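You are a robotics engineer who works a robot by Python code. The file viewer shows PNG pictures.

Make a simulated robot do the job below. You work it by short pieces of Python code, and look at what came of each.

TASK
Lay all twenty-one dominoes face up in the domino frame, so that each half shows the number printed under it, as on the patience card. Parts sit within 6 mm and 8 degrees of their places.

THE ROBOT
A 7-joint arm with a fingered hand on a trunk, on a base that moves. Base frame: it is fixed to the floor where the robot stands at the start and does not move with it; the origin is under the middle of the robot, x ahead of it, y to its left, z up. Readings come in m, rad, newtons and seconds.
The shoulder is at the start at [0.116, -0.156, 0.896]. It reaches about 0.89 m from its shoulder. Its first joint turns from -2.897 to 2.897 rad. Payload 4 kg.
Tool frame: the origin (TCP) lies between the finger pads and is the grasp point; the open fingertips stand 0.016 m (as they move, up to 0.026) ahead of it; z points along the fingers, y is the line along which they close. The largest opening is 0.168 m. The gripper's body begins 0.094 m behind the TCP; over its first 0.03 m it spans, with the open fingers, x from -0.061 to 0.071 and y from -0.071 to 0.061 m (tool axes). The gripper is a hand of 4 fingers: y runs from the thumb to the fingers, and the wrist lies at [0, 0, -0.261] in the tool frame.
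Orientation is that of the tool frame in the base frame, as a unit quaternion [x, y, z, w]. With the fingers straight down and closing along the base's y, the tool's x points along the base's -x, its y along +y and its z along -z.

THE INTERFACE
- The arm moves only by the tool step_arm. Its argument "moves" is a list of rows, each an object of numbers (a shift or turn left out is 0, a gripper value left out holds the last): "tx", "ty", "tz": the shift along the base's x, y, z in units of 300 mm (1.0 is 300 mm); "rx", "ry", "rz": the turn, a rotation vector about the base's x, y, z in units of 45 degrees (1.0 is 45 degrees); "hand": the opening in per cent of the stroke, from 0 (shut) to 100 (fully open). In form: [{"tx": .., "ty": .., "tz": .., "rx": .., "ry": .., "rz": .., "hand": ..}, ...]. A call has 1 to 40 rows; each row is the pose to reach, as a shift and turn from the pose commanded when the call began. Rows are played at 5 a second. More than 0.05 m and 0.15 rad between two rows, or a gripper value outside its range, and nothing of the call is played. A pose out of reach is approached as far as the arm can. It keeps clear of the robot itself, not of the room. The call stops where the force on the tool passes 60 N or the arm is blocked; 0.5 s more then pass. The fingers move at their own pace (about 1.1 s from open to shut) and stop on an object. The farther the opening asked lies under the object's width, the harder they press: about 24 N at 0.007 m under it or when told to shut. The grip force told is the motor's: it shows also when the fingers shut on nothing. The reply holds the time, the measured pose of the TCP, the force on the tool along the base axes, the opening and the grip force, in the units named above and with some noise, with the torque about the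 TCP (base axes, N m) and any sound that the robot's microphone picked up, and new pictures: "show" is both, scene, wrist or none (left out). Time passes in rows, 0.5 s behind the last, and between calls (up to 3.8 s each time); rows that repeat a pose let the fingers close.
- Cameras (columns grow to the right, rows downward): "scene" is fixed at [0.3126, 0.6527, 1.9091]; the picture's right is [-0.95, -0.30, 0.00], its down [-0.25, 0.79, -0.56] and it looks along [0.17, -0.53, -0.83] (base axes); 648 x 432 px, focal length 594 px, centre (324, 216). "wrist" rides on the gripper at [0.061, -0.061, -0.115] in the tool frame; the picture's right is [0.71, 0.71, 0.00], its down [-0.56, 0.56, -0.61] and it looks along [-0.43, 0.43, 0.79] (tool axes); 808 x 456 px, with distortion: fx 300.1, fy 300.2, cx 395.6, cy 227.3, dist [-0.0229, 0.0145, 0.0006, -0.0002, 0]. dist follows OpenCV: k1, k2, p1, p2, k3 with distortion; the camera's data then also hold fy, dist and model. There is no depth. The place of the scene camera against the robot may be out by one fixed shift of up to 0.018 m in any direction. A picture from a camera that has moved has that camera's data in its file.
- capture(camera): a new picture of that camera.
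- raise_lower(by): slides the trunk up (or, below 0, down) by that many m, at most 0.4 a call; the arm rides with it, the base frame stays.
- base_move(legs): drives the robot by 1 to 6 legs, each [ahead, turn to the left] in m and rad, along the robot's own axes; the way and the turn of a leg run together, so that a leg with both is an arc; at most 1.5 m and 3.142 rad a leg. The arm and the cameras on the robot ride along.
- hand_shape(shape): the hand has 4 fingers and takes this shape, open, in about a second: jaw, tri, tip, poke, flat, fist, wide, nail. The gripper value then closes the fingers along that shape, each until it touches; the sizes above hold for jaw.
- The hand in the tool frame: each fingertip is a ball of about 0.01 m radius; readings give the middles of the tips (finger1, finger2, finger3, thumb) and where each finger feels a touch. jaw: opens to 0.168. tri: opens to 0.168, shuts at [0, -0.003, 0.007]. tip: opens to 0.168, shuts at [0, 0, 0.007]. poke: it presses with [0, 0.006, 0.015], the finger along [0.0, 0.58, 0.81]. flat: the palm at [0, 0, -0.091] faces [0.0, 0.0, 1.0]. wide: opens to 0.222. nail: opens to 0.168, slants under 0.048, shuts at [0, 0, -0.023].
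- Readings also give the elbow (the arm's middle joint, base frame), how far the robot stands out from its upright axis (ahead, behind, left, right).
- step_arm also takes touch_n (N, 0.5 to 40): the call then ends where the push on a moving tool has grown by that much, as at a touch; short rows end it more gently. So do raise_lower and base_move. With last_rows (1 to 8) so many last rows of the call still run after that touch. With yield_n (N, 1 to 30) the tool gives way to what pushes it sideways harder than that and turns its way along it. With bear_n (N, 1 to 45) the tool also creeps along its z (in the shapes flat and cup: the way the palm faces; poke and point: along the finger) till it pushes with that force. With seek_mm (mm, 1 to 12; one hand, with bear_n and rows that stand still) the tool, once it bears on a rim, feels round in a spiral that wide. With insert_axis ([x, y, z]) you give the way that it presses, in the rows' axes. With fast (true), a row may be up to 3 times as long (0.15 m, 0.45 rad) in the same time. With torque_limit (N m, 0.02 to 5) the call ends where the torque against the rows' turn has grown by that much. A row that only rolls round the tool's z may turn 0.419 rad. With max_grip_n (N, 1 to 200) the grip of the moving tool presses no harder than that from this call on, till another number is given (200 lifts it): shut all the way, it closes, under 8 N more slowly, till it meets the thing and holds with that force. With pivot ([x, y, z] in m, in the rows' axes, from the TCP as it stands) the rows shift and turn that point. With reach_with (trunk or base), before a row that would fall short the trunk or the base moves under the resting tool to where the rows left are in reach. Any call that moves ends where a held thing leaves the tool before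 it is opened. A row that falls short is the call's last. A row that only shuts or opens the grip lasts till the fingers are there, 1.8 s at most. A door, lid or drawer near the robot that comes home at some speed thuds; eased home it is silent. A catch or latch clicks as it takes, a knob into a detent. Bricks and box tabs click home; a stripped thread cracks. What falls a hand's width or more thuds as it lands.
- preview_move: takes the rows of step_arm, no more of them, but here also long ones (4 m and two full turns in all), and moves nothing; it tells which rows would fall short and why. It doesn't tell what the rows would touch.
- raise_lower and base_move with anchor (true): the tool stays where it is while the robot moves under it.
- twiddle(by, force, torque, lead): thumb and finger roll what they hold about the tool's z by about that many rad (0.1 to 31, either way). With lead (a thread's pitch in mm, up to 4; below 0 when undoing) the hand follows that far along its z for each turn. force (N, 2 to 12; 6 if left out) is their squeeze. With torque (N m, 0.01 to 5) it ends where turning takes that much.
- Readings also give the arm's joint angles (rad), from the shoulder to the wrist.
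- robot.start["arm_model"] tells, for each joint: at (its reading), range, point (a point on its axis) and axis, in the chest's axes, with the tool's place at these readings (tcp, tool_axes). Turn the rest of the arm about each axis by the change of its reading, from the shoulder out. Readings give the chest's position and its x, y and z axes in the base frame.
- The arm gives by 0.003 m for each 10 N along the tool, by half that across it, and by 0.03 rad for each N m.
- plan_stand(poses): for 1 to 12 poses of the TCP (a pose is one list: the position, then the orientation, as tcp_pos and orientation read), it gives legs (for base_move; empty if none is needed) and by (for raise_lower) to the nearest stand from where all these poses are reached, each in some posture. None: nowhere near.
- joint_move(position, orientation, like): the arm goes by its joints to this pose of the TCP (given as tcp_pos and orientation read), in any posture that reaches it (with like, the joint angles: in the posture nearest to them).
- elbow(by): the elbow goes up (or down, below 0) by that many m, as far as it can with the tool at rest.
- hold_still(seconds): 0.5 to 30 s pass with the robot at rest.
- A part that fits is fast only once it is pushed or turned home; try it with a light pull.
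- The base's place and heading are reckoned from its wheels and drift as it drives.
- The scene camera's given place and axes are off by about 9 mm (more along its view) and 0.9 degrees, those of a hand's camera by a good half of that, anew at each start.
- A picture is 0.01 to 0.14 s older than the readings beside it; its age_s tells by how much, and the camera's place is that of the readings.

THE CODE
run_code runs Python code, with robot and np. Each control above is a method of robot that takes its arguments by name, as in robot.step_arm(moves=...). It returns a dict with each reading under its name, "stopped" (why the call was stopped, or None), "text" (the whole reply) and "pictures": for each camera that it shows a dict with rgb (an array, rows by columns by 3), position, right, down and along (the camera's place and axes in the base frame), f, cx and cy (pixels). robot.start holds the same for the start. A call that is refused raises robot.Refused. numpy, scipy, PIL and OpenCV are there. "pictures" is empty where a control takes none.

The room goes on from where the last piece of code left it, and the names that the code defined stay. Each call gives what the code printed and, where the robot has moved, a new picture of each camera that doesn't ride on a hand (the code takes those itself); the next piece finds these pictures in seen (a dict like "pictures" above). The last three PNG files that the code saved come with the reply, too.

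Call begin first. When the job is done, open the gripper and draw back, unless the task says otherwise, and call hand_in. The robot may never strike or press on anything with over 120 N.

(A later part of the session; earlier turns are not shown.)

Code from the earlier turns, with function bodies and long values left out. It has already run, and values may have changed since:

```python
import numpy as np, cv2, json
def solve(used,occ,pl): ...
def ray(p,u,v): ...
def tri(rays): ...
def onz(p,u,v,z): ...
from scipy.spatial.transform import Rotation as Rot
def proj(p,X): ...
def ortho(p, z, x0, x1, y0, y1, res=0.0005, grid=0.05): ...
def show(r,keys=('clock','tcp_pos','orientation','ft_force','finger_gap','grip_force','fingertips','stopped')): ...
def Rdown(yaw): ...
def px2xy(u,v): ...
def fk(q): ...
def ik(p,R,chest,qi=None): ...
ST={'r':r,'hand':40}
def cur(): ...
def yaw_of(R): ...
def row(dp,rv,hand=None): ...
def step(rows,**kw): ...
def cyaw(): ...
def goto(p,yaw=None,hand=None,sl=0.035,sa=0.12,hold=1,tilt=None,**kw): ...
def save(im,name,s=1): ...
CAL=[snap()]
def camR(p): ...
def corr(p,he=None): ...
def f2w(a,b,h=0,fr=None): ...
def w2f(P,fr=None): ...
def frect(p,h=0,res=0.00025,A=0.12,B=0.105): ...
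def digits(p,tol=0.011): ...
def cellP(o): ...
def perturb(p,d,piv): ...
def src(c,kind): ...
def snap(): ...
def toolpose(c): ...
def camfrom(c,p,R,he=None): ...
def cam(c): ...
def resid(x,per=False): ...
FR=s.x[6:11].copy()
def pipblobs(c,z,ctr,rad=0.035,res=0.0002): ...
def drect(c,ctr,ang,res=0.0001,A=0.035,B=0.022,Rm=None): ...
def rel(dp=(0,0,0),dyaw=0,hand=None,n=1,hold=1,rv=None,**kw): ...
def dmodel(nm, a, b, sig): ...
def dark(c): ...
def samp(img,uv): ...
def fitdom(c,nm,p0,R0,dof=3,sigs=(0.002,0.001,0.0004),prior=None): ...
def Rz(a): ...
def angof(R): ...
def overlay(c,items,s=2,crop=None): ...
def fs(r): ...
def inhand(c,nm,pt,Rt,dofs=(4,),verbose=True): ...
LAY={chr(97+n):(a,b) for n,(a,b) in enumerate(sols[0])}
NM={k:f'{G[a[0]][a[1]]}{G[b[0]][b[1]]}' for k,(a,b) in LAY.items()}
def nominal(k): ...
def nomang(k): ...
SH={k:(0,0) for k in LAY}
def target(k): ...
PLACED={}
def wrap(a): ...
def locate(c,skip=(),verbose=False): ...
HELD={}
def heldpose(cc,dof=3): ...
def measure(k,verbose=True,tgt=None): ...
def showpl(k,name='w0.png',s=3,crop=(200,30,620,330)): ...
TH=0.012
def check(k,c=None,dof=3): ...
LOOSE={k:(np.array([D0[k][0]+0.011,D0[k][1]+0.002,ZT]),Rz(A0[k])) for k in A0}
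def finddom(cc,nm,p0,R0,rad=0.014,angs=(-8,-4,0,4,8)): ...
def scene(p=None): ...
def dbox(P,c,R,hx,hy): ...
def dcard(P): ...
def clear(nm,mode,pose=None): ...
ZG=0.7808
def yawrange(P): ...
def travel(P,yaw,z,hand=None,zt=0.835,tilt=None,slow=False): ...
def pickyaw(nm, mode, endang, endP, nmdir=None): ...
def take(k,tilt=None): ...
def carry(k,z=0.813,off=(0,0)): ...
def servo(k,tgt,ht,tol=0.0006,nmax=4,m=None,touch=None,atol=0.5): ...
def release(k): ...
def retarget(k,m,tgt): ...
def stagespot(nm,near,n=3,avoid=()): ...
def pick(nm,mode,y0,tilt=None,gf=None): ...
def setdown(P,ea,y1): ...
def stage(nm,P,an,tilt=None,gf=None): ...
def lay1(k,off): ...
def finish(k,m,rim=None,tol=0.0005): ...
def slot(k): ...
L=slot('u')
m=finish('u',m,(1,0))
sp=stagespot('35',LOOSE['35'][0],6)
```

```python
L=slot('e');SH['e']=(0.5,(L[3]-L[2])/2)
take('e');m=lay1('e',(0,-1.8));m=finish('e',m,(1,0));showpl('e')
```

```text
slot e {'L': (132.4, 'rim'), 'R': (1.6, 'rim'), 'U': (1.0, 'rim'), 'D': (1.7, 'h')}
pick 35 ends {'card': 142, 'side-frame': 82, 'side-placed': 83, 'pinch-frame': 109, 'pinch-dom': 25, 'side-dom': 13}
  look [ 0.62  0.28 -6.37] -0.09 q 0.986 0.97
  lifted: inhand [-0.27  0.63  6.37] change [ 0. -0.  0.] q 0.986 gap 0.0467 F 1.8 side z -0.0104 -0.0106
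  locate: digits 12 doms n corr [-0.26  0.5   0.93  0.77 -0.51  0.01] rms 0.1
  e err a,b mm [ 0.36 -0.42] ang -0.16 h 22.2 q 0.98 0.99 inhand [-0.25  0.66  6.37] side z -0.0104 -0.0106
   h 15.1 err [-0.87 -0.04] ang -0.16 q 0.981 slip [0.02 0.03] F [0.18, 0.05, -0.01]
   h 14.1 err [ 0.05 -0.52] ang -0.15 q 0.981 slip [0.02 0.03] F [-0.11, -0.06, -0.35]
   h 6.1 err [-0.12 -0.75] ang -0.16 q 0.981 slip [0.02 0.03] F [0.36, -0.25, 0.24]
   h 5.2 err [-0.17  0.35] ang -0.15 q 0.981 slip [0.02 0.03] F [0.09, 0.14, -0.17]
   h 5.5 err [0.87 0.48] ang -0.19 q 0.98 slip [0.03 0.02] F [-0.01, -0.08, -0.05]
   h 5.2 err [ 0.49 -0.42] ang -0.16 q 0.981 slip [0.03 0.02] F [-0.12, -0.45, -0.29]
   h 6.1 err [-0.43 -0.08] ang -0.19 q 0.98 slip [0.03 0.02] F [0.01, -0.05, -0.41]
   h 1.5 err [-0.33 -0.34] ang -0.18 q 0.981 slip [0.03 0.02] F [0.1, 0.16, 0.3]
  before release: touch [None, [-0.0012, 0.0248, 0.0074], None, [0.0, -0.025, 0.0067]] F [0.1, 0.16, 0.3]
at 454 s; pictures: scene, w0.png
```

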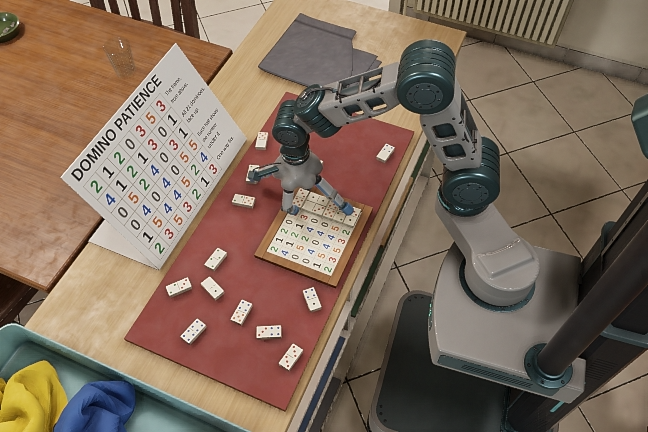

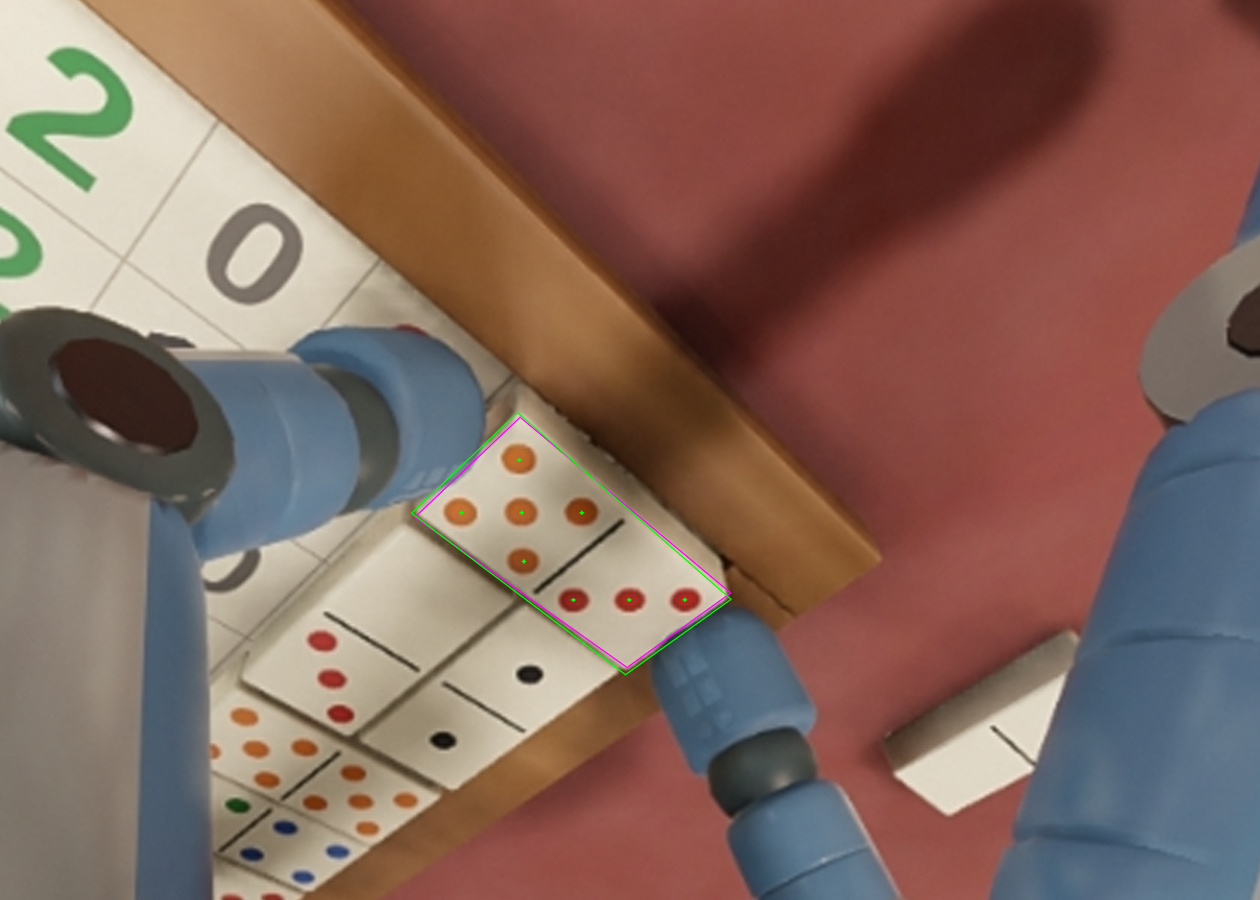

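```python
release('e')
sp=stagespot('12',LOOSE['12'][0],6);print(sp,clear('12','side'))
stage('12',sp[0][2:4],sp[0][4])
```

```text
laid e 53 vs target [-1.29 -0.73] vs nominal [-0.79 -0.35] ang -0.19 dz 0.0 q 0.988 0.99
  released; tips [[0.1233, -0.0001, -0.0127], [0.0007, 0.0381, 0.0072], [-0.124, -0.0002, -0.012], [0.0002, -0.0383, 0.0072]]
  laid e 53 vs target [-1.27 -0.72] vs nominal [-0.77 -0.34] ang -0.17 dz 0.0 q 0.99 0.99
[(np.float64(7.614325602304694), 22, np.float64(0.62), np.float64(-0.295), 45), (np.float64(7.614325602304694), 21, np.float64(0.62), np.float64(-0.295), 135), (np.float64(6.629015090601074), 13, np.float64(0.71), np.float64(-0.235), 45), (np.float64(6.183148357109548), 18, np.float64(0.635), np.float64(-0.295), 135), (np.float64(6.183148357109548), 18, np.float64(0.635), np.float64(-0.295), 45), (np.float64(6.0653015012791744), 20, np.float64(0.56), np.float64(-0.265), 150)] {'card': 35, 'side-frame': 83, 'side-placed': 101, 'pinch-frame': 71, 'pinch-dom': 55, 'side-dom': -19}
pick 12 side {'card': 35, 'side-frame': 83, 'side-placed': 101, 'pinch-frame': 71, 'pinch-dom': 55, 'side-dom': -19}
  look [-0.06 -0.14 -6.57] 0.11 q 0.986 0.92
  lifted: inhand [-0.15 -0.06  6.57] change [ 0.08 -0.09  0.  ] q 0.986 gap 0.0243 F 1.2 side z -0.0079 -0.0095
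  set down 12 [ 0.6187 -0.2948  0.7745] -135.2 0.987
at 485 s; pictures: scene, w0.png
```

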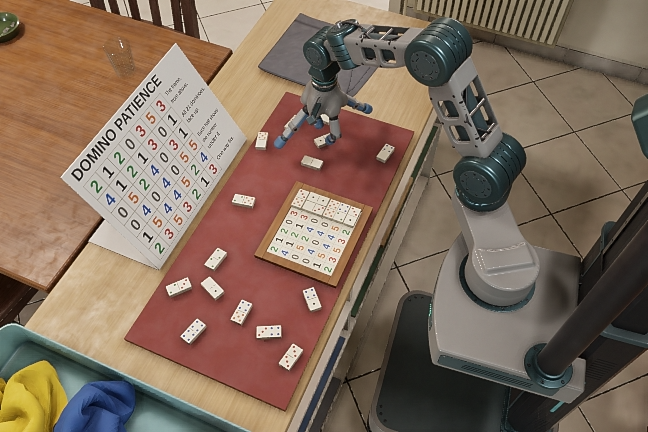

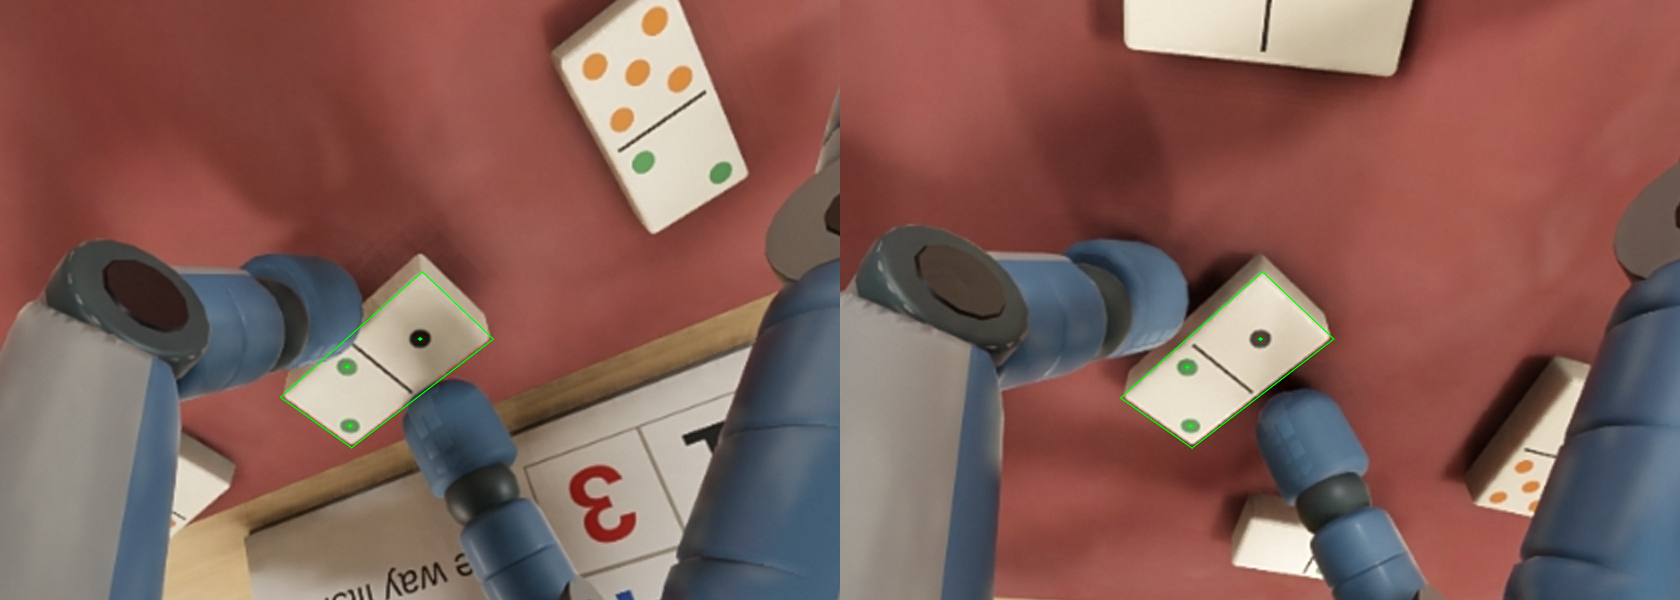

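```python
SH.update(a=(-0.6,0.0),f=(-0.6,-0.2),i=(-0.7,-0.3),m=(-0.7,-0.4),o=(-0.6,-0.5))
take('a');m=lay1('a',(0,0));m=finish('a',m,(-1,0));showpl('a')
if m[2]<0.003 and np.hypot(*m[0])<0.0009: release('a');showpl('a','w1.png')
```

```text
pick 12 ends {'card': 144, 'side-frame': 83, 'side-placed': 85, 'pinch-frame': 110, 'pinch-dom': 26, 'side-dom': 14}
  look [-0.42  0.24 -5.84] 0.15 q 0.981 0.98
  lifted: inhand [ 0.5  -0.12  5.84] change [-0. -0.  0.] q 0.981 gap 0.05 F 1.4 side z -0.0085 -0.0101
  locate: digits 20 doms nsue corr [ 0.27  0.28  0.26  0.57 -0.47  0.36] rms 0.17
  a err a,b mm [ 0.04 -0.95] ang 0.42 h 21.7 q 0.971 1.0 inhand [0.66 0.05 5.84] side z -0.0085 -0.0101
   h 13.4 err [-0.71  0.32] ang -0.14 q 0.97 slip [0.17 0.17] F [0.0, 0.1, -0.39]
   h 14.5 err [ 0.45 -0.2 ] ang -0.13 q 0.971 slip [0.17 0.17] F [-0.09, -0.24, -0.01]
   h 6.9 err [ 0.03 -0.19] ang -0.16 q 0.971 slip [0.17 0.17] F [0.26, 0.0, -0.24]
   h 5.7 err [ 0.03 -0.16] ang -0.15 q 0.972 slip [0.16 0.17] F [0.32, -0.09, -0.12]
   h 5.3 err [0.53 0.17] ang -0.08 q 0.973 slip [0.16 0.17] F [0.14, 0.07, -0.2]
   h 2.6 err [0.52 0.08] ang -0.08 q 0.975 slip [0.16 0.17] F [0.16, 0.02, -0.27]
   h 1.5 err [-0.91 -0.53] ang -0.0 q 0.976 slip [0.17 0.18] F [0.15, 0.09, -0.05]
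   h 1.4 err [ 0.38 -0.1 ] ang -0.04 q 0.976 slip [0.17 0.17] F [0.23, -0.06, -0.17]
  before release: touch [None, [-0.0008, 0.0256, 0.0068], None, [0.0005, -0.0248, 0.0072]] F [0.23, -0.06, -0.17]
  laid a 21 vs target [ 1.08 -0.11] vs nominal [ 0.48 -0.11] ang -0.26 dz 0.0 q 0.973 1.0
  released; tips [[0.1233, 0.0001, -0.0117], [0.0, 0.0371, 0.0073], [-0.124, 0.0001, -0.0124], [-0.0001, -0.0376, 0.0061]]
  laid a 21 vs target [1.04 0.02] vs nominal [0.44 0.02] ang -0.24 dz 0.0 q 0.985 1.0
at 523 s; pictures: scene, w0.png, w1.png
```

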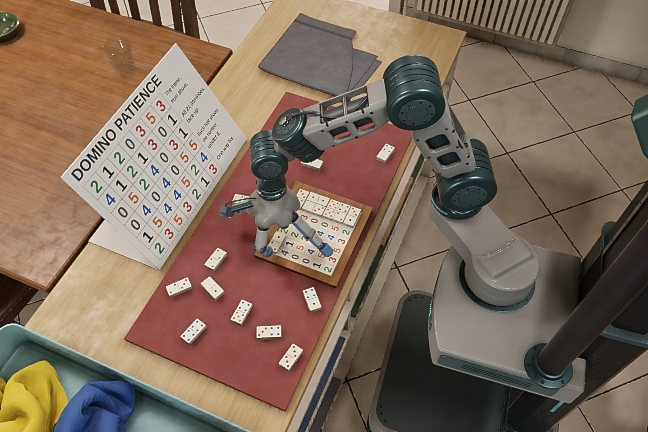

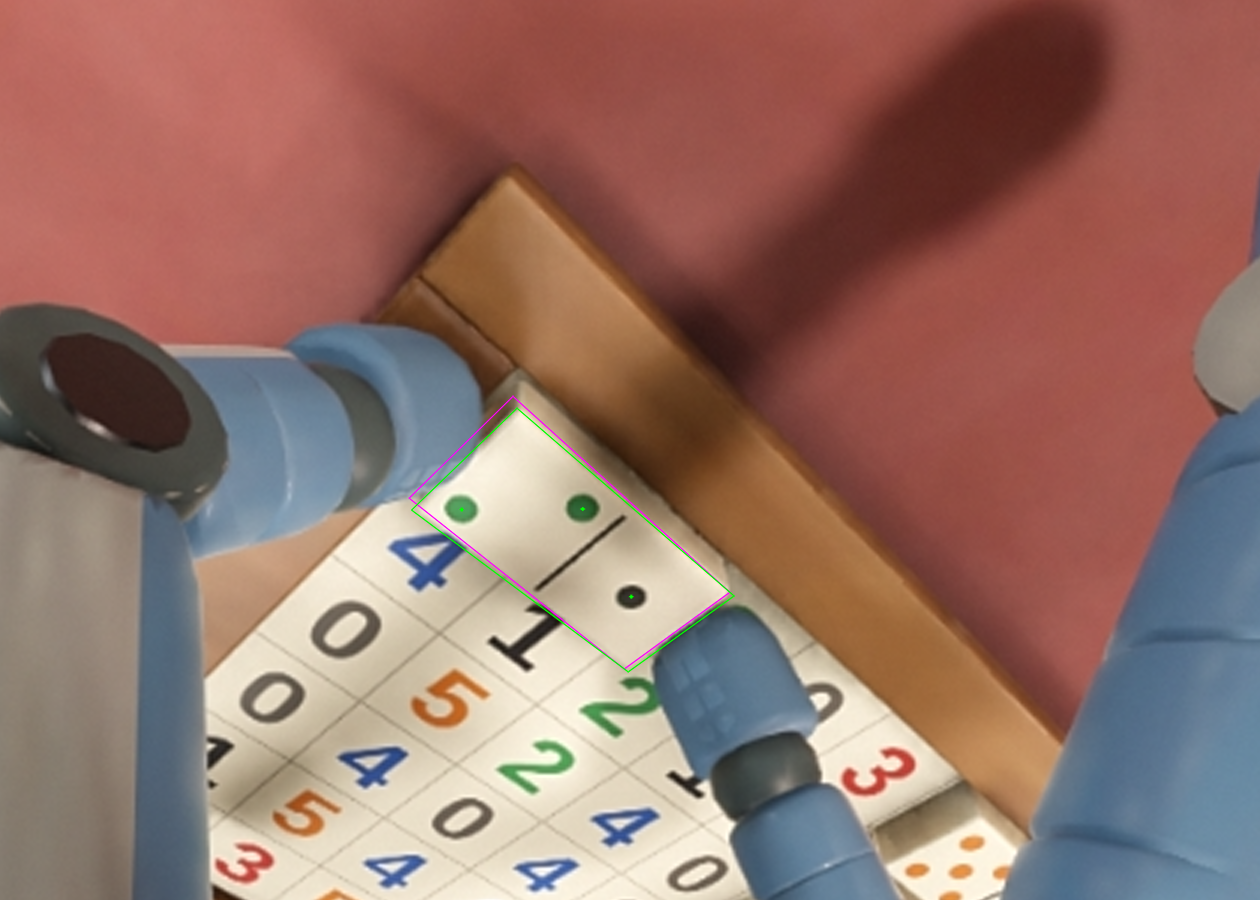

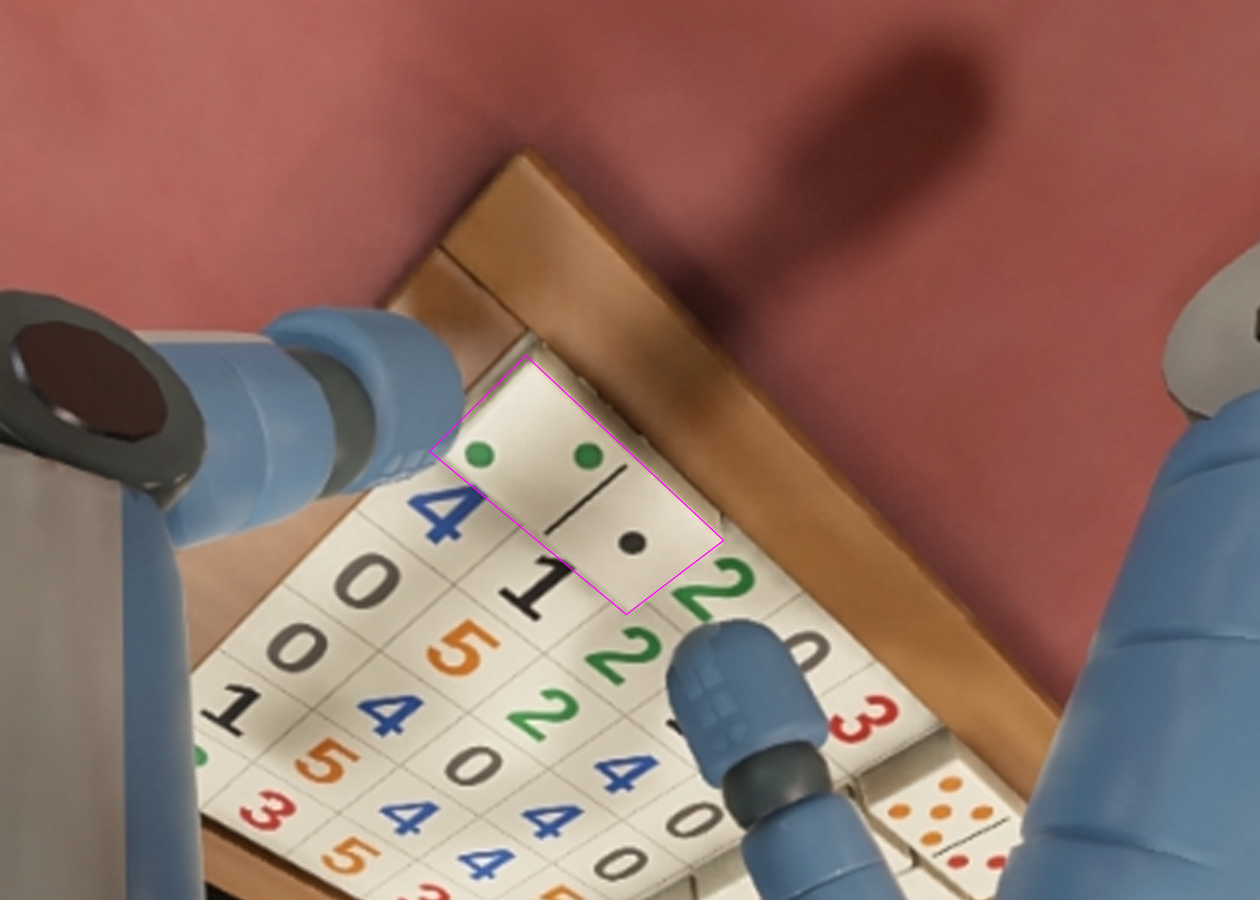

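```python
def finish(k,m,rim=None,tol=0.0006):
    t=target(k)
    if rim is not None:
        u=f2w(*rim)-f2w(0,0);ax=np.cross(u,[0,0,1])
        rel([0,0,0],rv=ax*np.radians(3.0),n=2,hold=2)
        t=t-np.array(rim)*0.00035
        m=servo(k,t,0.0055,0.0006,nmax=3);hf=0.0017
    else: hf=0.0004
    m=servo(k,t,hf,tol,m=m,touch=2,nmax=1)
    if m[2]>hf+0.0016:print('  HIGH');return m
    m=servo(k,t,hf+0.0002,tol,m=m,nmax=4)
    print('  before release: touch',ST['r'].get('touch'),'F',ST['r']['mean force'])
    return m
def lay(k,off,rim):
    take(k);m=lay1(k,off);m=finish(k,m,rim)
    if m[2]<0.003 and np.hypot(*m[0])<0.001: release(k);showpl(k,f'{k}.png',2)
    else: showpl(k);raise RuntimeError('not released')
slot('f');lay('f',(0,2),(-1,0))
print(clear('05','side'))
```

```text
slot f {'L': (1.6, 'rim'), 'R': (80.5, 'g'), 'U': (1.0, 'a'), 'D': (105.7, 'rim')}
pick 14 ends {'card': 226, 'side-frame': 56, 'side-placed': 126, 'pinch-frame': 5, 'pinch-dom': 69, 'side-dom': 10}
  look [ 1.3  -1.23 -6.27] -0.06 q 0.957 0.95
  lifted: inhand [0.28 1.79 6.26] change [ 0.01 -0.    0.  ] q 0.958 gap 0.0476 F 1.3 side z -0.0099 -0.0101
  locate: digits 13 doms  corr [0.45 0.26 0.42 0.16 0.17 0.61] rms 0.17
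  f err a,b mm [-0.44  1.7 ] ang -0.07 h 23.1 q 0.955 0.98 inhand [0.29 1.77 6.26] side z -0.0099 -0.0101
   h 15.5 err [-1.31 -0.34] ang -0.1 q 0.964 slip [ 0.03 -0.02] F [0.04, -0.1, -0.16]
   h 14.2 err [-0.01  0.03] ang -0.09 q 0.964 slip [ 0.03 -0.02] F [0.26, 0.21, -0.55]
   h 5.7 err [-0.07 -0.07] ang -0.08 q 0.969 slip [ 0.03 -0.02] F [-0.42, 0.21, -0.45]
   h 5.5 err [ 0.06 -0.33] ang -0.07 q 0.969 slip [ 0.03 -0.02] F [0.35, 0.17, -0.25]
   h 5.1 err [0.07 0.27] ang -0.05 q 0.965 slip [ 0.05 -0.05] F [-0.12, 0.12, -0.48]
   h 2.4 err [0.05 0.2 ] ang -0.04 q 0.966 slip [ 0.05 -0.05] F [0.14, -0.11, -0.29]
  before release: touch [None, [0.0009, 0.0269, 0.0075], None, [-0.0001, -0.0232, 0.0071]] F [0.14, -0.11, -0.29]
  laid f 41 vs target [-0.37 -0.13] vs nominal [-0.97 -0.33] ang -0.01 dz 0.0 q 0.971 1.0
  released; tips [[0.1243, -0.0004, -0.0117], [-0.0003, 0.038, 0.0065], [-0.1246, -0.0001, -0.0117], [0.0002, -0.0369, 0.0061]]
  laid f 41 vs target [-0.39 -0.12] vs nominal [-0.99 -0.32] ang 0.0 dz 0.0 q 0.973 1.0
{'card': 11, 'side-frame': 110, 'side-placed': 111, 'pinch-frame': 135, 'pinch-dom': 44, 'side-dom': 44}
at 557 s; pictures: scene, f.png
```

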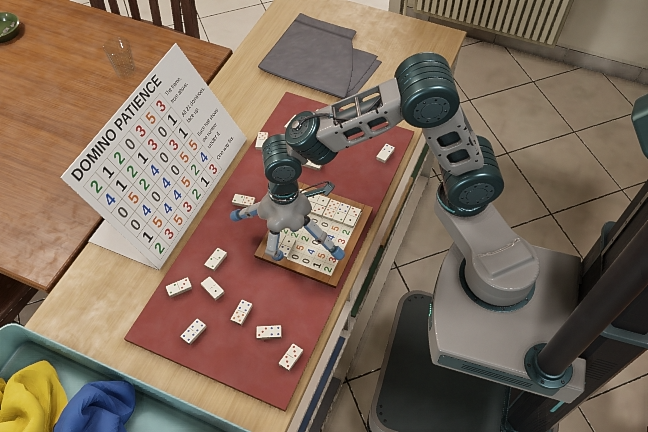

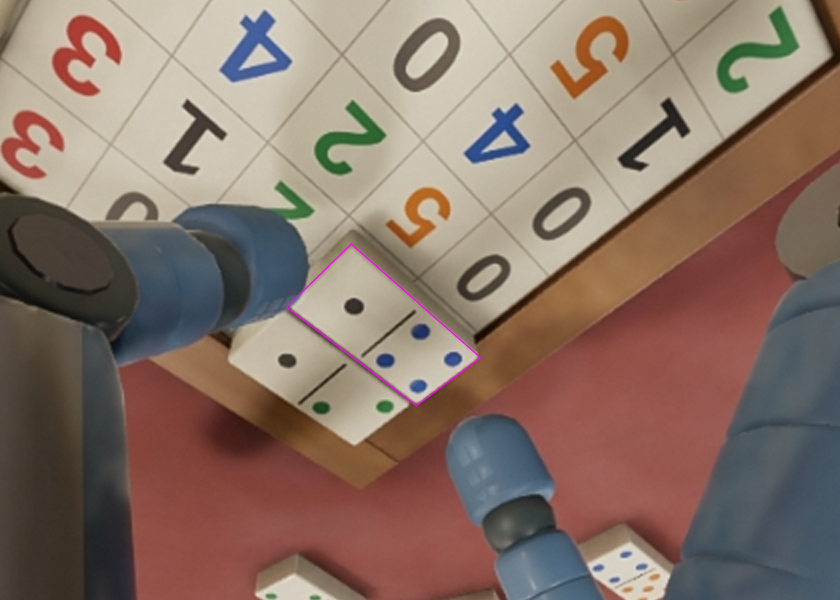

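```python
cc=camfrom(CAL[0],np.zeros(3),np.eye(3))
for nm_,uv in(('disc c gap22',(277,178)),('disc c gap33',(260,166)),('outer edge',(210,165))):
    o,d=ray(cc,*uv)
    for x in(0.012,0.0):print(nm_,x,np.round(o+d*(x-o[0])/d[0],4))
a=angof(LOOSE['05'][1]);print(a,pickyaw('05','side',-135,(0.62,-0.295)),pickyaw('05','side',-45,(0.62,-0.295)))
p,R=LOOSE['05']
for r_,zt,rad in((0.028,0.007,0.011),(0.045,-0.02,0.012),(0.06,-0.04,0.014),(0.06,-0.10,0.015)):
    print(r_,[round(1000*(dcard(np.r_[(p+s_*r_*R[:,1])[:2],ZG-zt])-rad)) for s_ in(-1,1)])
```

```text
disc c gap22 0.012 [ 0.012  -0.0553 -0.0429]
disc c gap22 0.0 [-0.     -0.0539 -0.0256]
disc c gap33 0.012 [ 0.012  -0.0603 -0.0429]
disc c gap33 0.0 [ 0.     -0.0602 -0.0257]
outer edge 0.012 [ 0.012  -0.0685 -0.0539]
outer edge 0.0 [ 0.     -0.0703 -0.0393]
-78.74553838835394 (np.float64(-78.74553838835394), np.float64(-135.0), -135) (np.float64(-78.74553838835394), np.float64(-45.0), -45)
0.028 [60, 13]
0.045 [86, 11]
0.06 [107, 6]
0.06 [135, 34]
at 557 s; pictures: none, as the robot has not moved
```

```python
stage('05',(0.62,-0.295),135)
slot('i');lay('i',(0,2),(-1,0))
```

```text
pick 05 side {'card': 11, 'side-frame': 110, 'side-placed': 111, 'pinch-frame': 135, 'pinch-dom': 44, 'side-dom': 44}
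  look [-1.17  0.24 -7.06] 0.3 q 0.985 0.9
  lifted: inhand [ 0.47 -1.09  7.06] change [ 0.22 -0.24  0.  ] q 0.983 gap 0.0224 F 1.8 side z -0.0079 -0.0085
  set down 05 [ 0.6204 -0.2971  0.7745] -44.9 0.988
slot i {'L': (1.6, 'rim'), 'R': (80.5, 'g'), 'U': (1.5, 'f'), 'D': (79.5, 'rim')}
pick 05 ends {'card': 102, 'side-frame': 108, 'side-placed': 111, 'pinch-frame': 117, 'pinch-dom': 19, 'side-dom': 37}
  look [-0.08 -0.35 -6.63] 0.12 q 0.991 0.95
  lifted: inhand [ 0.28 -0.21  6.63] change [ 0.03 -0.05 -0.  ] q 0.991 gap 0.0483 F 1.5 side z -0.0099 -0.0099
  locate: digits 12 doms a corr [-0.04 -0.12  0.18  0.25  0.33 -0.09] rms 0.15
  i err a,b mm [0.63 1.39] ang -0.06 h 21.2 q 0.969 0.98 inhand [ 0.3  -0.35  6.63] side z -0.0099 -0.0099
   h 14.7 err [ 0.47 -0.01] ang -0.1 q 0.977 slip [ 0.03 -0.14] F [-0.37, -0.37, -0.22]
   h 6.2 err [ 0.41 -0.05] ang -0.09 q 0.984 slip [ 0.04 -0.15] F [-0.2, 0.22, -0.07]
   h 5.1 err [-0.42  0.07] ang -0.03 q 0.985 slip [ 0.05 -0.14] F [0.01, -0.15, -0.31]
   h 1.2 err [-0.35 -0.88] ang -0.26 q 0.988 slip [-0.43 -0.03] F [0.25, 0.21, 0.32]
   h 2.1 err [0.11 0.34] ang -0.53 q 0.985 slip [-0.1 -0.1] F [0.16, -0.47, 0.01]
   h 2.0 err [0.04 0.32] ang -0.04 q 0.987 slip [-0.11 -0.06] F [0.13, 0.42, 0.35]
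  before release: touch [None, [-0.0006, 0.0251, 0.0068], None, [0.0005, -0.0252, 0.0084]] F [0.13, 0.42, 0.35]
  laid i 05 vs target [-0.55  0.05] vs nominal [-1.25 -0.25] ang 0.18 dz 0.0 q 0.992 1.0
  released; tips [[0.1247, 0.0007, -0.0134], [0.0003, 0.0365, 0.0073], [-0.1242, -0.0004, -0.0136], [0.0005, -0.0366, 0.0069]]
  laid i 05 vs target [-0.54  0.05] vs nominal [-1.24 -0.25] ang 0.16 dz 0.0 q 0.992 0.99
at 614 s; pictures: scene, w0.png, i.png
```

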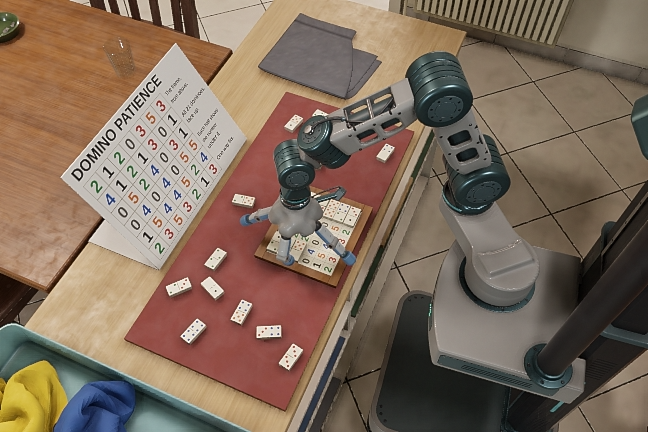

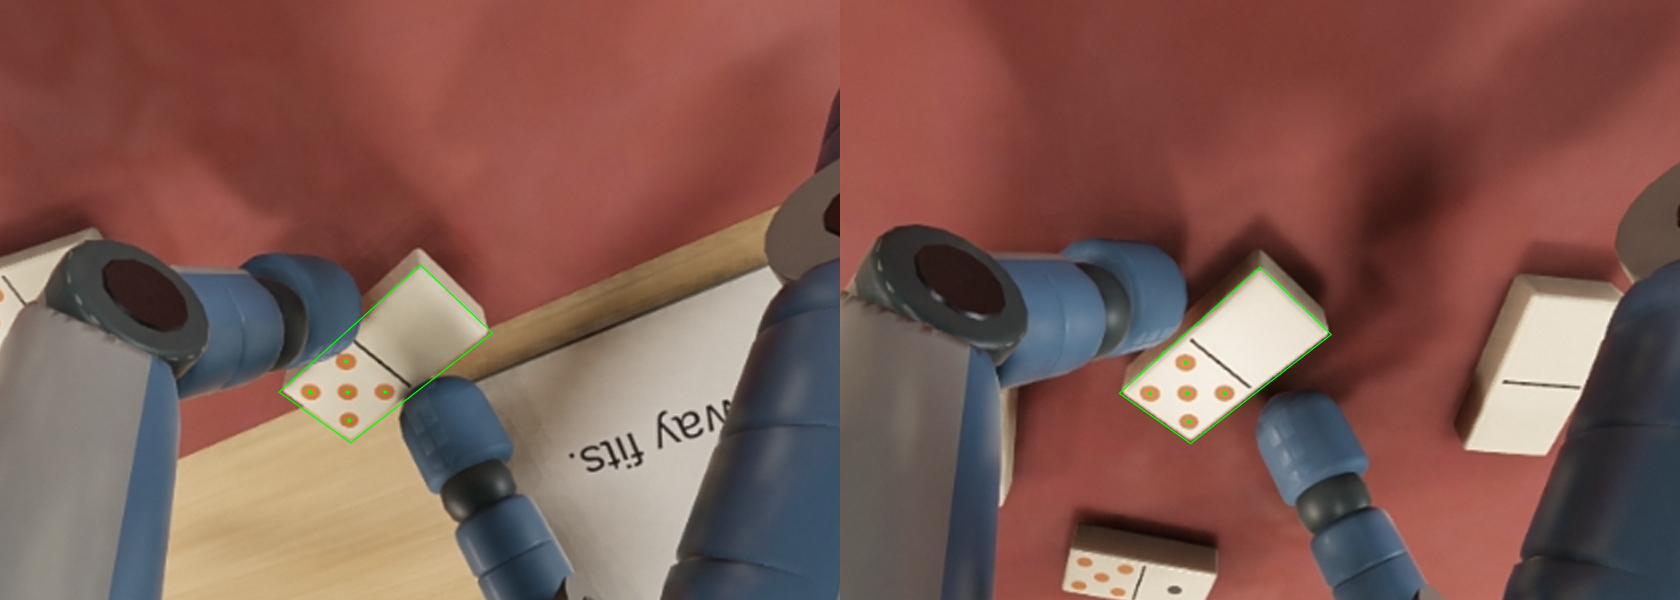

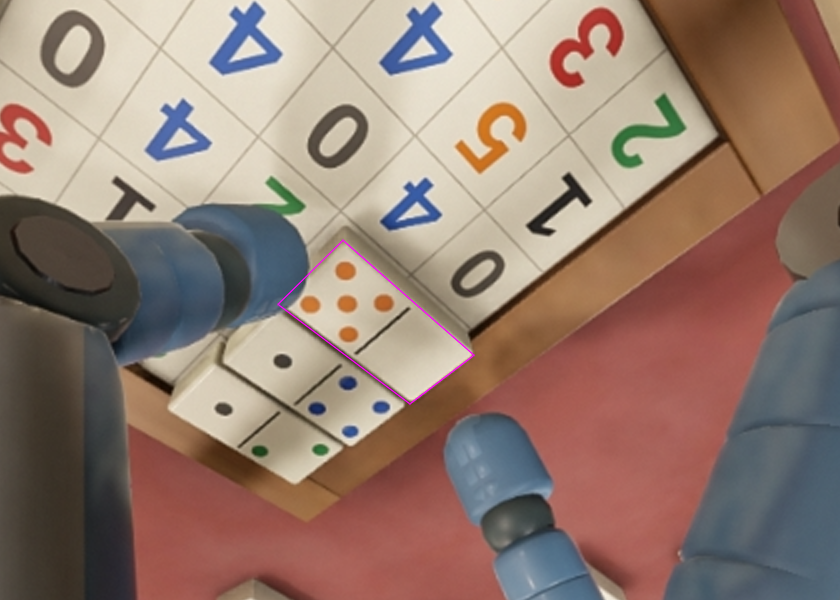

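```python
slot('m');lay('m',(0,2),(-1,0))
slot('o');lay('o',(0,2),(-1,0))
```

```text
slot m {'L': (1.6, 'rim'), 'R': (81.3, 'n'), 'U': (1.3, 'i'), 'D': (53.3, 'rim')}
pick 04 ends {'card': 224, 'side-frame': 191, 'side-placed': 193, 'pinch-frame': 121, 'pinch-dom': 123, 'side-dom': 40}
  look [ 0.57  0.57 -7.01] 0.3 q 0.969 0.79
  lifted: inhand [-0.41  0.67  7.01] change [ 0.   -0.02 -0.  ] q 0.968 gap 0.0462 F 1.5 side z -0.0102 -0.007
  locate: digits 10 doms af corr [ 0.15  0.05  0.15  0.1   0.34 -0.  ] rms 0.11
  m err a,b mm [ 0.66 -0.33] ang -0.34 h 19.8 q 0.968 0.98 inhand [-0.49  0.62  7.01] side z -0.0102 -0.007
   h 14.9 err [-0.33  0.01] ang -0.33 q 0.97 slip [-0.07 -0.06] F [0.15, -0.18, -0.4]
   h 5.5 err [ 0.43 -0.17] ang 0.24 q 0.971 slip [-0.07 -0.06] F [-0.2, 0.44, -0.07]
   h 5.3 err [-0.19  0.4 ] ang 0.22 q 0.972 slip [-0.07 -0.06] F [0.37, 0.18, 0.09]
   h 5.7 err [-0.43 -0.22] ang 0.15 q 0.974 slip [-0.07 -0.07] F [0.04, -0.09, -0.39]
   h 1.0 err [ 0.26 -0.72] ang 0.28 q 0.972 slip [-0.11  0.11] F [-0.45, 0.15, 0.64]
   h 1.8 err [-0.15  0.66] ang 0.18 q 0.972 slip [-0.07 -0.01] F [-0.14, -0.06, -0.21]
   h 1.7 err [-0.43 -0.33] ang 0.03 q 0.971 slip [-0.08 -0.08] F [0.46, -0.14, -0.07]
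  before release: touch [None, [-0.0005, 0.0265, 0.0079], None, [0.0007, -0.0234, 0.0082]] F [0.46, -0.14, -0.07]
  laid m 04 vs target [-0.63 -0.39] vs nominal [-1.33 -0.79] ang 0.18 dz 0.0 q 0.975 1.0
  released; tips [[0.1239, 0.0004, -0.0118], [0.0001, 0.0388, 0.0069], [-0.1232, -0.0002, -0.0108], [0.0, -0.0373, 0.0072]]
  laid m 04 vs target [-0.6  -0.36] vs nominal [-1.3  -0.76] ang 0.23 dz 0.0 q 0.975 1.0
slot o {'L': (1.6, 'rim'), 'R': (81.5, 's'), 'U': (1.8, 'm'), 'D': (27.1, 'rim')}
pick 15 ends {'card': 83, 'side-frame': 161, 'side-placed': 162, 'pinch-frame': 153, 'pinch-dom': 15, 'side-dom': 51}
  look [-0.36  0.18 -5.77] 0.05 q 0.979 0.86
  lifted: inhand [0.39 0.09 5.77] change [ 0.05  0.04 -0.  ] q 0.977 gap 0.0449 F 1.3 side z -0.0077 -0.01
  locate: digits 9 doms fi corr [ 0.14  0.13 -0.06  0.6  -0.11  0.55] rms 0.38
  o err a,b mm [ 0.48 -0.46] ang 0.21 h 22.4 q 0.978 0.98 inhand [0.3  0.24 5.77] side z -0.0077 -0.01
   h 14.8 err [-0.6  -0.39] ang 0.22 q 0.978 slip [-0.09  0.15] F [0.24, 0.33, -0.42]
   h 5.8 err [-0.34  0.23] ang 0.18 q 0.979 slip [-0.09  0.16] F [-0.04, -0.11, -0.24]
   h 4.7 err [-0.25  0.02] ang 0.19 q 0.98 slip [-0.09  0.16] F [0.24, -0.03, 0.14]
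   h 5.4 err [-0.27 -0.04] ang 0.17 q 0.979 slip [-0.09  0.16] F [0.0, -0.18, -0.08]
   h 5.7 err [-0.1  -0.69] ang 0.21 q 0.979 slip [-0.08  0.15] F [-0.2, 0.27, -0.08]
   h 4.6 err [0.31 0.22] ang 0.21 q 0.979 slip [-0.08  0.15] F [0.24, 0.08, -0.46]
   h 5.4 err [0.29 0.19] ang 0.21 q 0.979 slip [-0.08  0.15] F [0.16, 0.12, -0.12]
   h 2.8 err [-0.6   0.25] ang -0.15 q 0.987 slip [-0.35  0.24] F [0.05, -0.45, 1.61]
   h 2.0 err [-0.72  0.  ] ang -0.41 q 0.973 slip [-0.55  0.36] F [0.09, -0.13, 1.77]
   h 2.1 err [-0.4  -0.11] ang -0.27 q 0.975 slip [-0.47  0.43] F [-0.25, 0.2, 1.18]
  before release: touch [None, [-0.0008, 0.0262, 0.008], None, [0.0005, -0.0237, 0.0071]] F [-0.25, 0.2, 1.18]
  laid o 15 vs target [-0.99 -1.1 ] vs nominal [-1.59 -1.6 ] ang -1.29 dz 0.0 q 0.817 1.0
  released; tips [[0.1198, 0.0003, -0.0087], [0.0002, 0.0375, 0.0074], [-0.1219, 0.0004, -0.0111], [0.0002, -0.0378, 0.0076]]
  laid o 15 vs target [-0.87 -1.  ] vs nominal [-1.47 -1.5 ] ang -1.14 dz 0.0 q 0.849 1.0
at 690 s; pictures: scene, m.png, o.png
```

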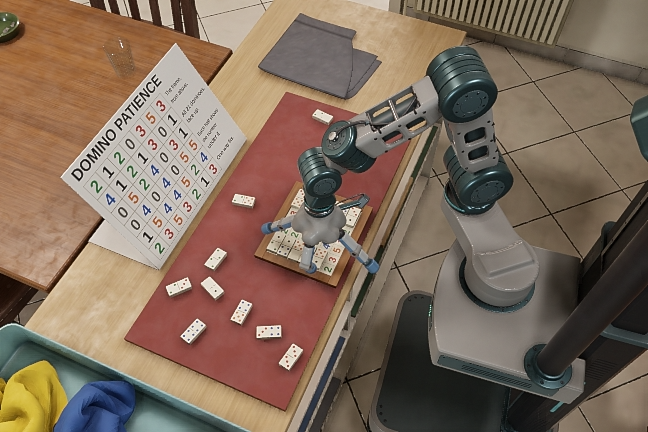

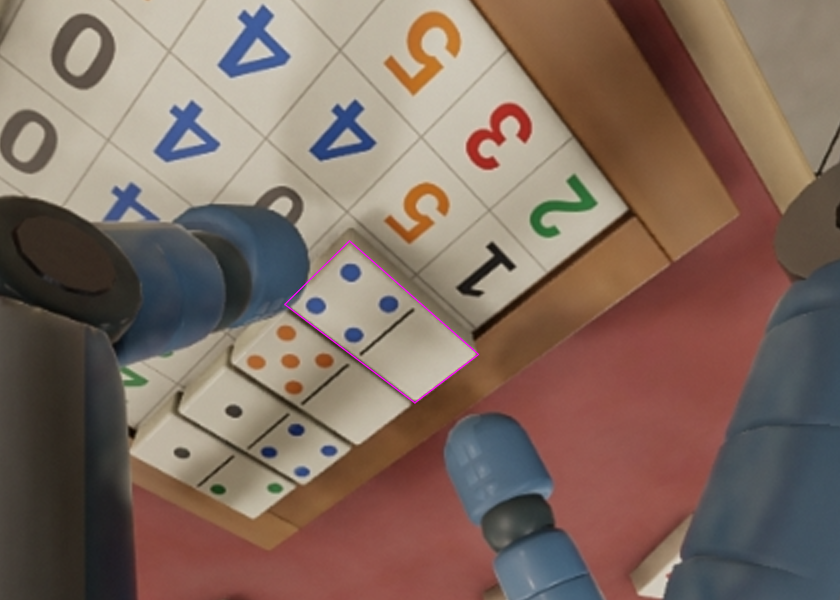

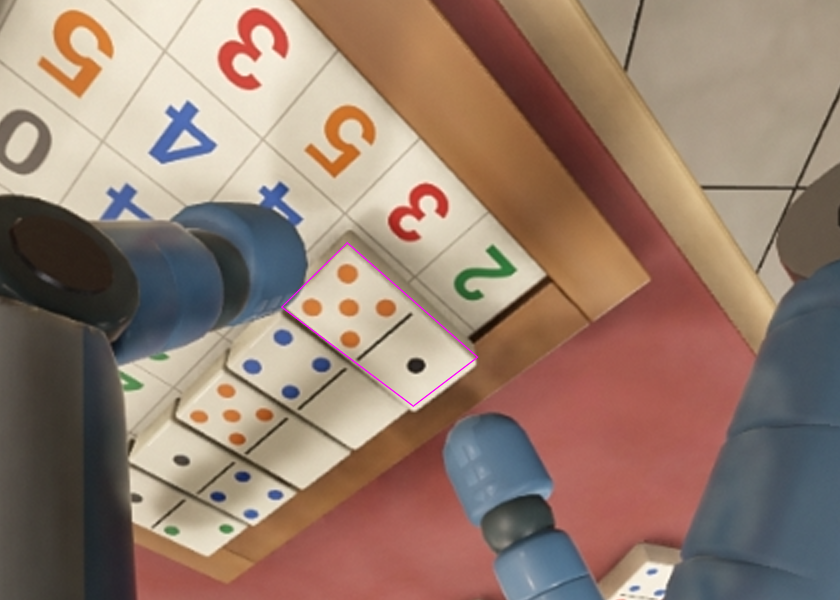

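```python
def fit6(k,c):
    cc=locate(c,skip=(k,));p0,R0=PLACED[k]
    p,R,q,vis=fitdom(cc,NM[k],p0,R0,6,sigs=(0.001,0.0004,0.0004))
    print(k,'vs nominal',np.round((w2f(p)-nominal(k))*1000,2),'dz',round((p[2]-FR[2]-TH)*1000,2),'pitch(+a end up)',round(np.degrees(np.arcsin(R[2,0])),2),'roll',round(np.degrees(np.arcsin(R[2,1])),2),'ang',round(wrap(angof(R)-nomang(k)),2),'q',round(q,3),round(vis,2))
    return p,R,q
c=snap();print(c['tips']);fit6('o',c);fit6('m',c)
yo=cyaw();po=cur()[0]
travel(f2w(-0.075,0.045),-135,0.815,hand=60);c2=snap();
for k in 'omifa':fit6(k,c2)
save(overlay(cam(c2),[],3,(200,30,620,330)),'w0.png')
```

```text
[[0.1243, 0.0, -0.0127], [-0.0002, 0.0374, 0.0052], [-0.1235, -0.0005, -0.0117], [0.0002, -0.0378, 0.0076]]
o vs nominal [-0.47 -0.59] dz 2.24 pitch(+a end up) -4.9 roll -0.59 ang 0.29 q 0.99 1.0
m vs nominal [-1.4  -0.82] dz -0.16 pitch(+a end up) -0.02 roll -0.39 ang 0.36 q 0.967 1.0
o vs nominal [-0.28 -0.76] dz 1.43 pitch(+a end up) -3.79 roll 0.25 ang 0.05 q 0.984 1.0
m vs nominal [-0.48 -1.26] dz -1.4 pitch(+a end up) 1.55 roll -0.64 ang -0.45 q 0.922 1.0
i vs nominal [-1.21 -0.4 ] dz -0.22 pitch(+a end up) 0.64 roll 0.16 ang -0.01 q 0.98 1.0
f vs nominal [-0.92 -0.53] dz -0.19 pitch(+a end up) 0.58 roll -0.29 ang -0.39 q 0.963 1.0
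a vs nominal [ 0.86 -0.55] dz -0.54 pitch(+a end up) 0.57 roll 0.44 ang -0.6 q 0.97 0.63
at 697 s; pictures: scene, w0.png
```

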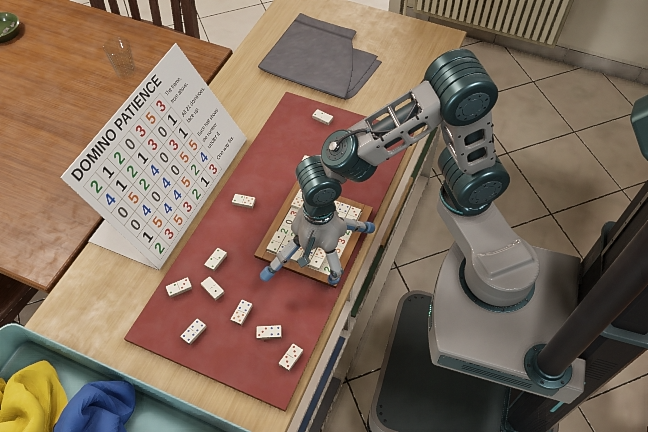

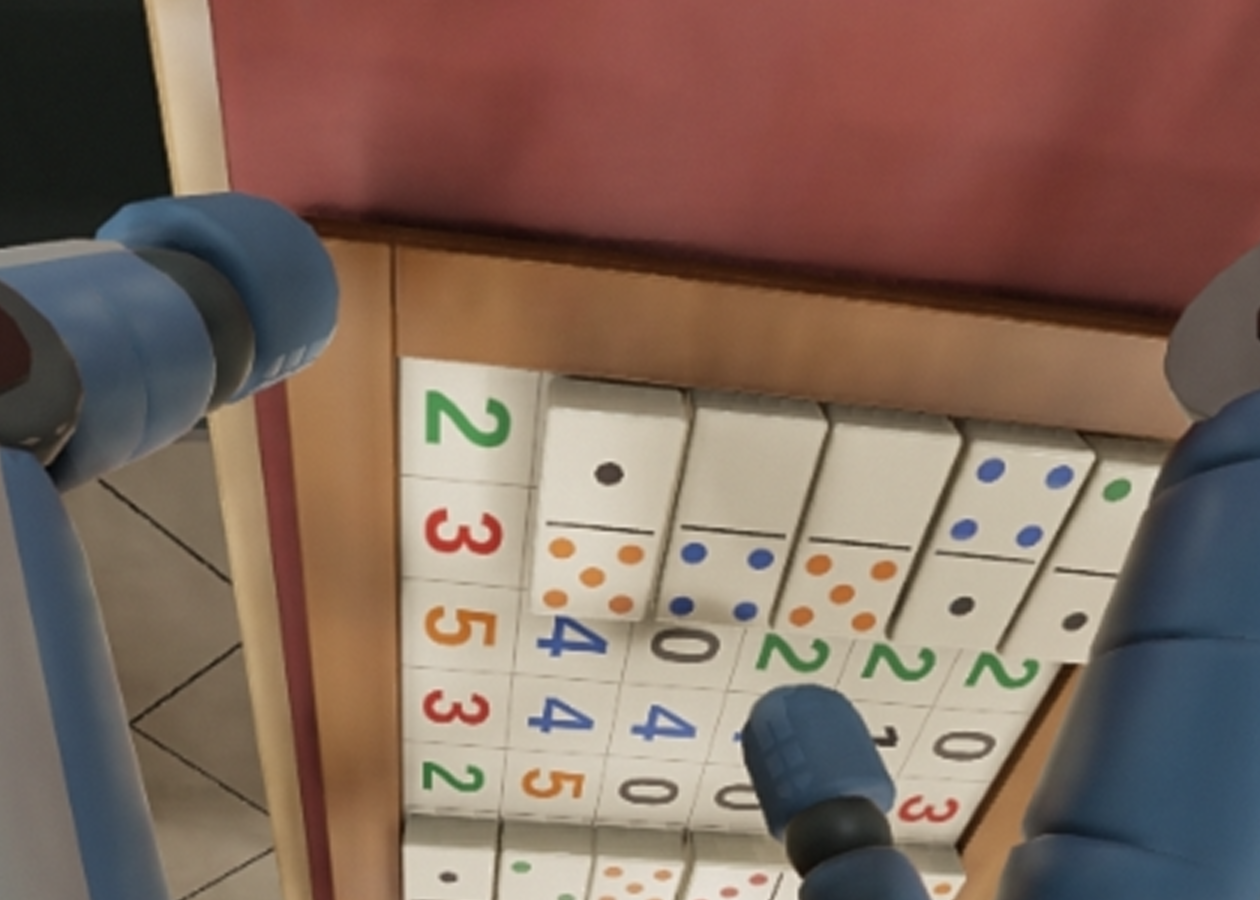

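```python
pO=f2w(*(nominal('o')+[-0.0004,-0.00065]),TH+0.002)
u=f2w(-1,0)-f2w(0,0);ax=np.cross(u,[0,0,1]);T=ax*np.radians(4.5)
RO=Rot.from_rotvec(T).as_matrix()@Rz(nomang('o'))
yo=-6.3 if abs(yo+6)<90 else -186.3
Rt=(Rot.from_rotvec(T)*Rdown(yo)).as_matrix();tp=pO-Rt@np.array([0,0,0.0058])
travel(tp,yo,tp[2]+0.016,hand=35,tilt=T)
del PLACED['o']
for zz in(0.004,0.0,0.0):
    c=snap();cc=locate(c);d=tp+[0,0,zz]-cc['tp'];print(np.round(d*1000,2))
    r=rel(d,n=4 if zz else 2,hold=2,touch_n=2.5)
c=snap();cc=locate(c);print(np.round((tp-cc['tp'])*1000,2),ST['r'].get('touch'))
r=rel(hand=25,hold=8,max_grip_n=1.5);fs(r)
c=snap();cc=locate(c);p,R,q,vis=fitdom(cc,'15',pO,RO,3);print(q,np.round((w2f(p)-nominal('o'))*1000,2))
HELD.update(nm='15',pt=cc['tR'].T@(p-cc['tp']),Rt=cc['tR'].T@R,mode='ends');print(HELD['pt'])
rel([0,0,0.002],n=1,hold=1)
SH['o']=(0.0,-0.5)
t=target('o')+[0.0006,0]
m=servo('o',t,0.0045,0.0005)
rel([0,0,0],rv=-ax*np.radians(1.5),n=1,hold=2)
m=servo('o',t,0.0017,0.0006,touch=2,nmax=1);m=servo('o',t,0.0019,0.0006,m=m);fs(ST['r']);showpl('o')
```

```text
[  0.9    1.54 -12.23]
[-0.35 -0.16 -4.09]
[-0.19 -0.48 -0.4 ]
[-0.22 -0.51 -0.41] [None, None, None, [-0.0014, -0.0407, 0.0184]]
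711.6 gap 0.0479 F 1.5 [[0.1183, -0.0003, -0.0073], [-0.0002, 0.0345, 0.0074], [-0.1178, -0.0005, -0.0087], [-0.0005, -0.0314, 0.0071]] [None, [0.0, 0.0252, 0.0067], None, [-0.0003, -0.024, 0.0077]] [0.5, -0.1, 0.5]
0.9831780048601333 [-1.85 -0.63]
[0.00019494 0.00085818 0.00608083]
   h 5.2 err [-0.22  0.01] ang 0.27 q 0.984 slip [ 0.05 -0.03] F [-0.09, -0.29, -0.29]
   h 4.1 err [1.14 0.53] ang 0.27 q 0.984 slip [ 0.05 -0.03] F [0.21, 0.36, -0.41]
   h 5.0 err [ 0.72 -0.39] ang 0.27 q 0.985 slip [ 0.05 -0.03] F [0.22, 0.09, -0.35]
   h 4.8 err [-0.22 -0.02] ang 0.28 q 0.985 slip [ 0.05 -0.03] F [-0.02, 0.1, -0.05]
   h 1.5 err [ 0.09 -0.41] ang 0.28 q 0.989 slip [ 0.05 -0.03] F [-0.09, 0.0, -0.09]
720.6 gap 0.0479 F 0.8 [[0.1178, 0.0002, -0.0078], [-0.0002, 0.0345, 0.0074], [-0.1178, -0.0005, -0.0087], [-0.0005, -0.0314, 0.0071]] [None, [-0.0004, 0.0258, 0.0074], None, [-0.0006, -0.024, 0.0064]] [0.1, -0.1, -0.4]
at 721 s; pictures: scene, w0.png
```

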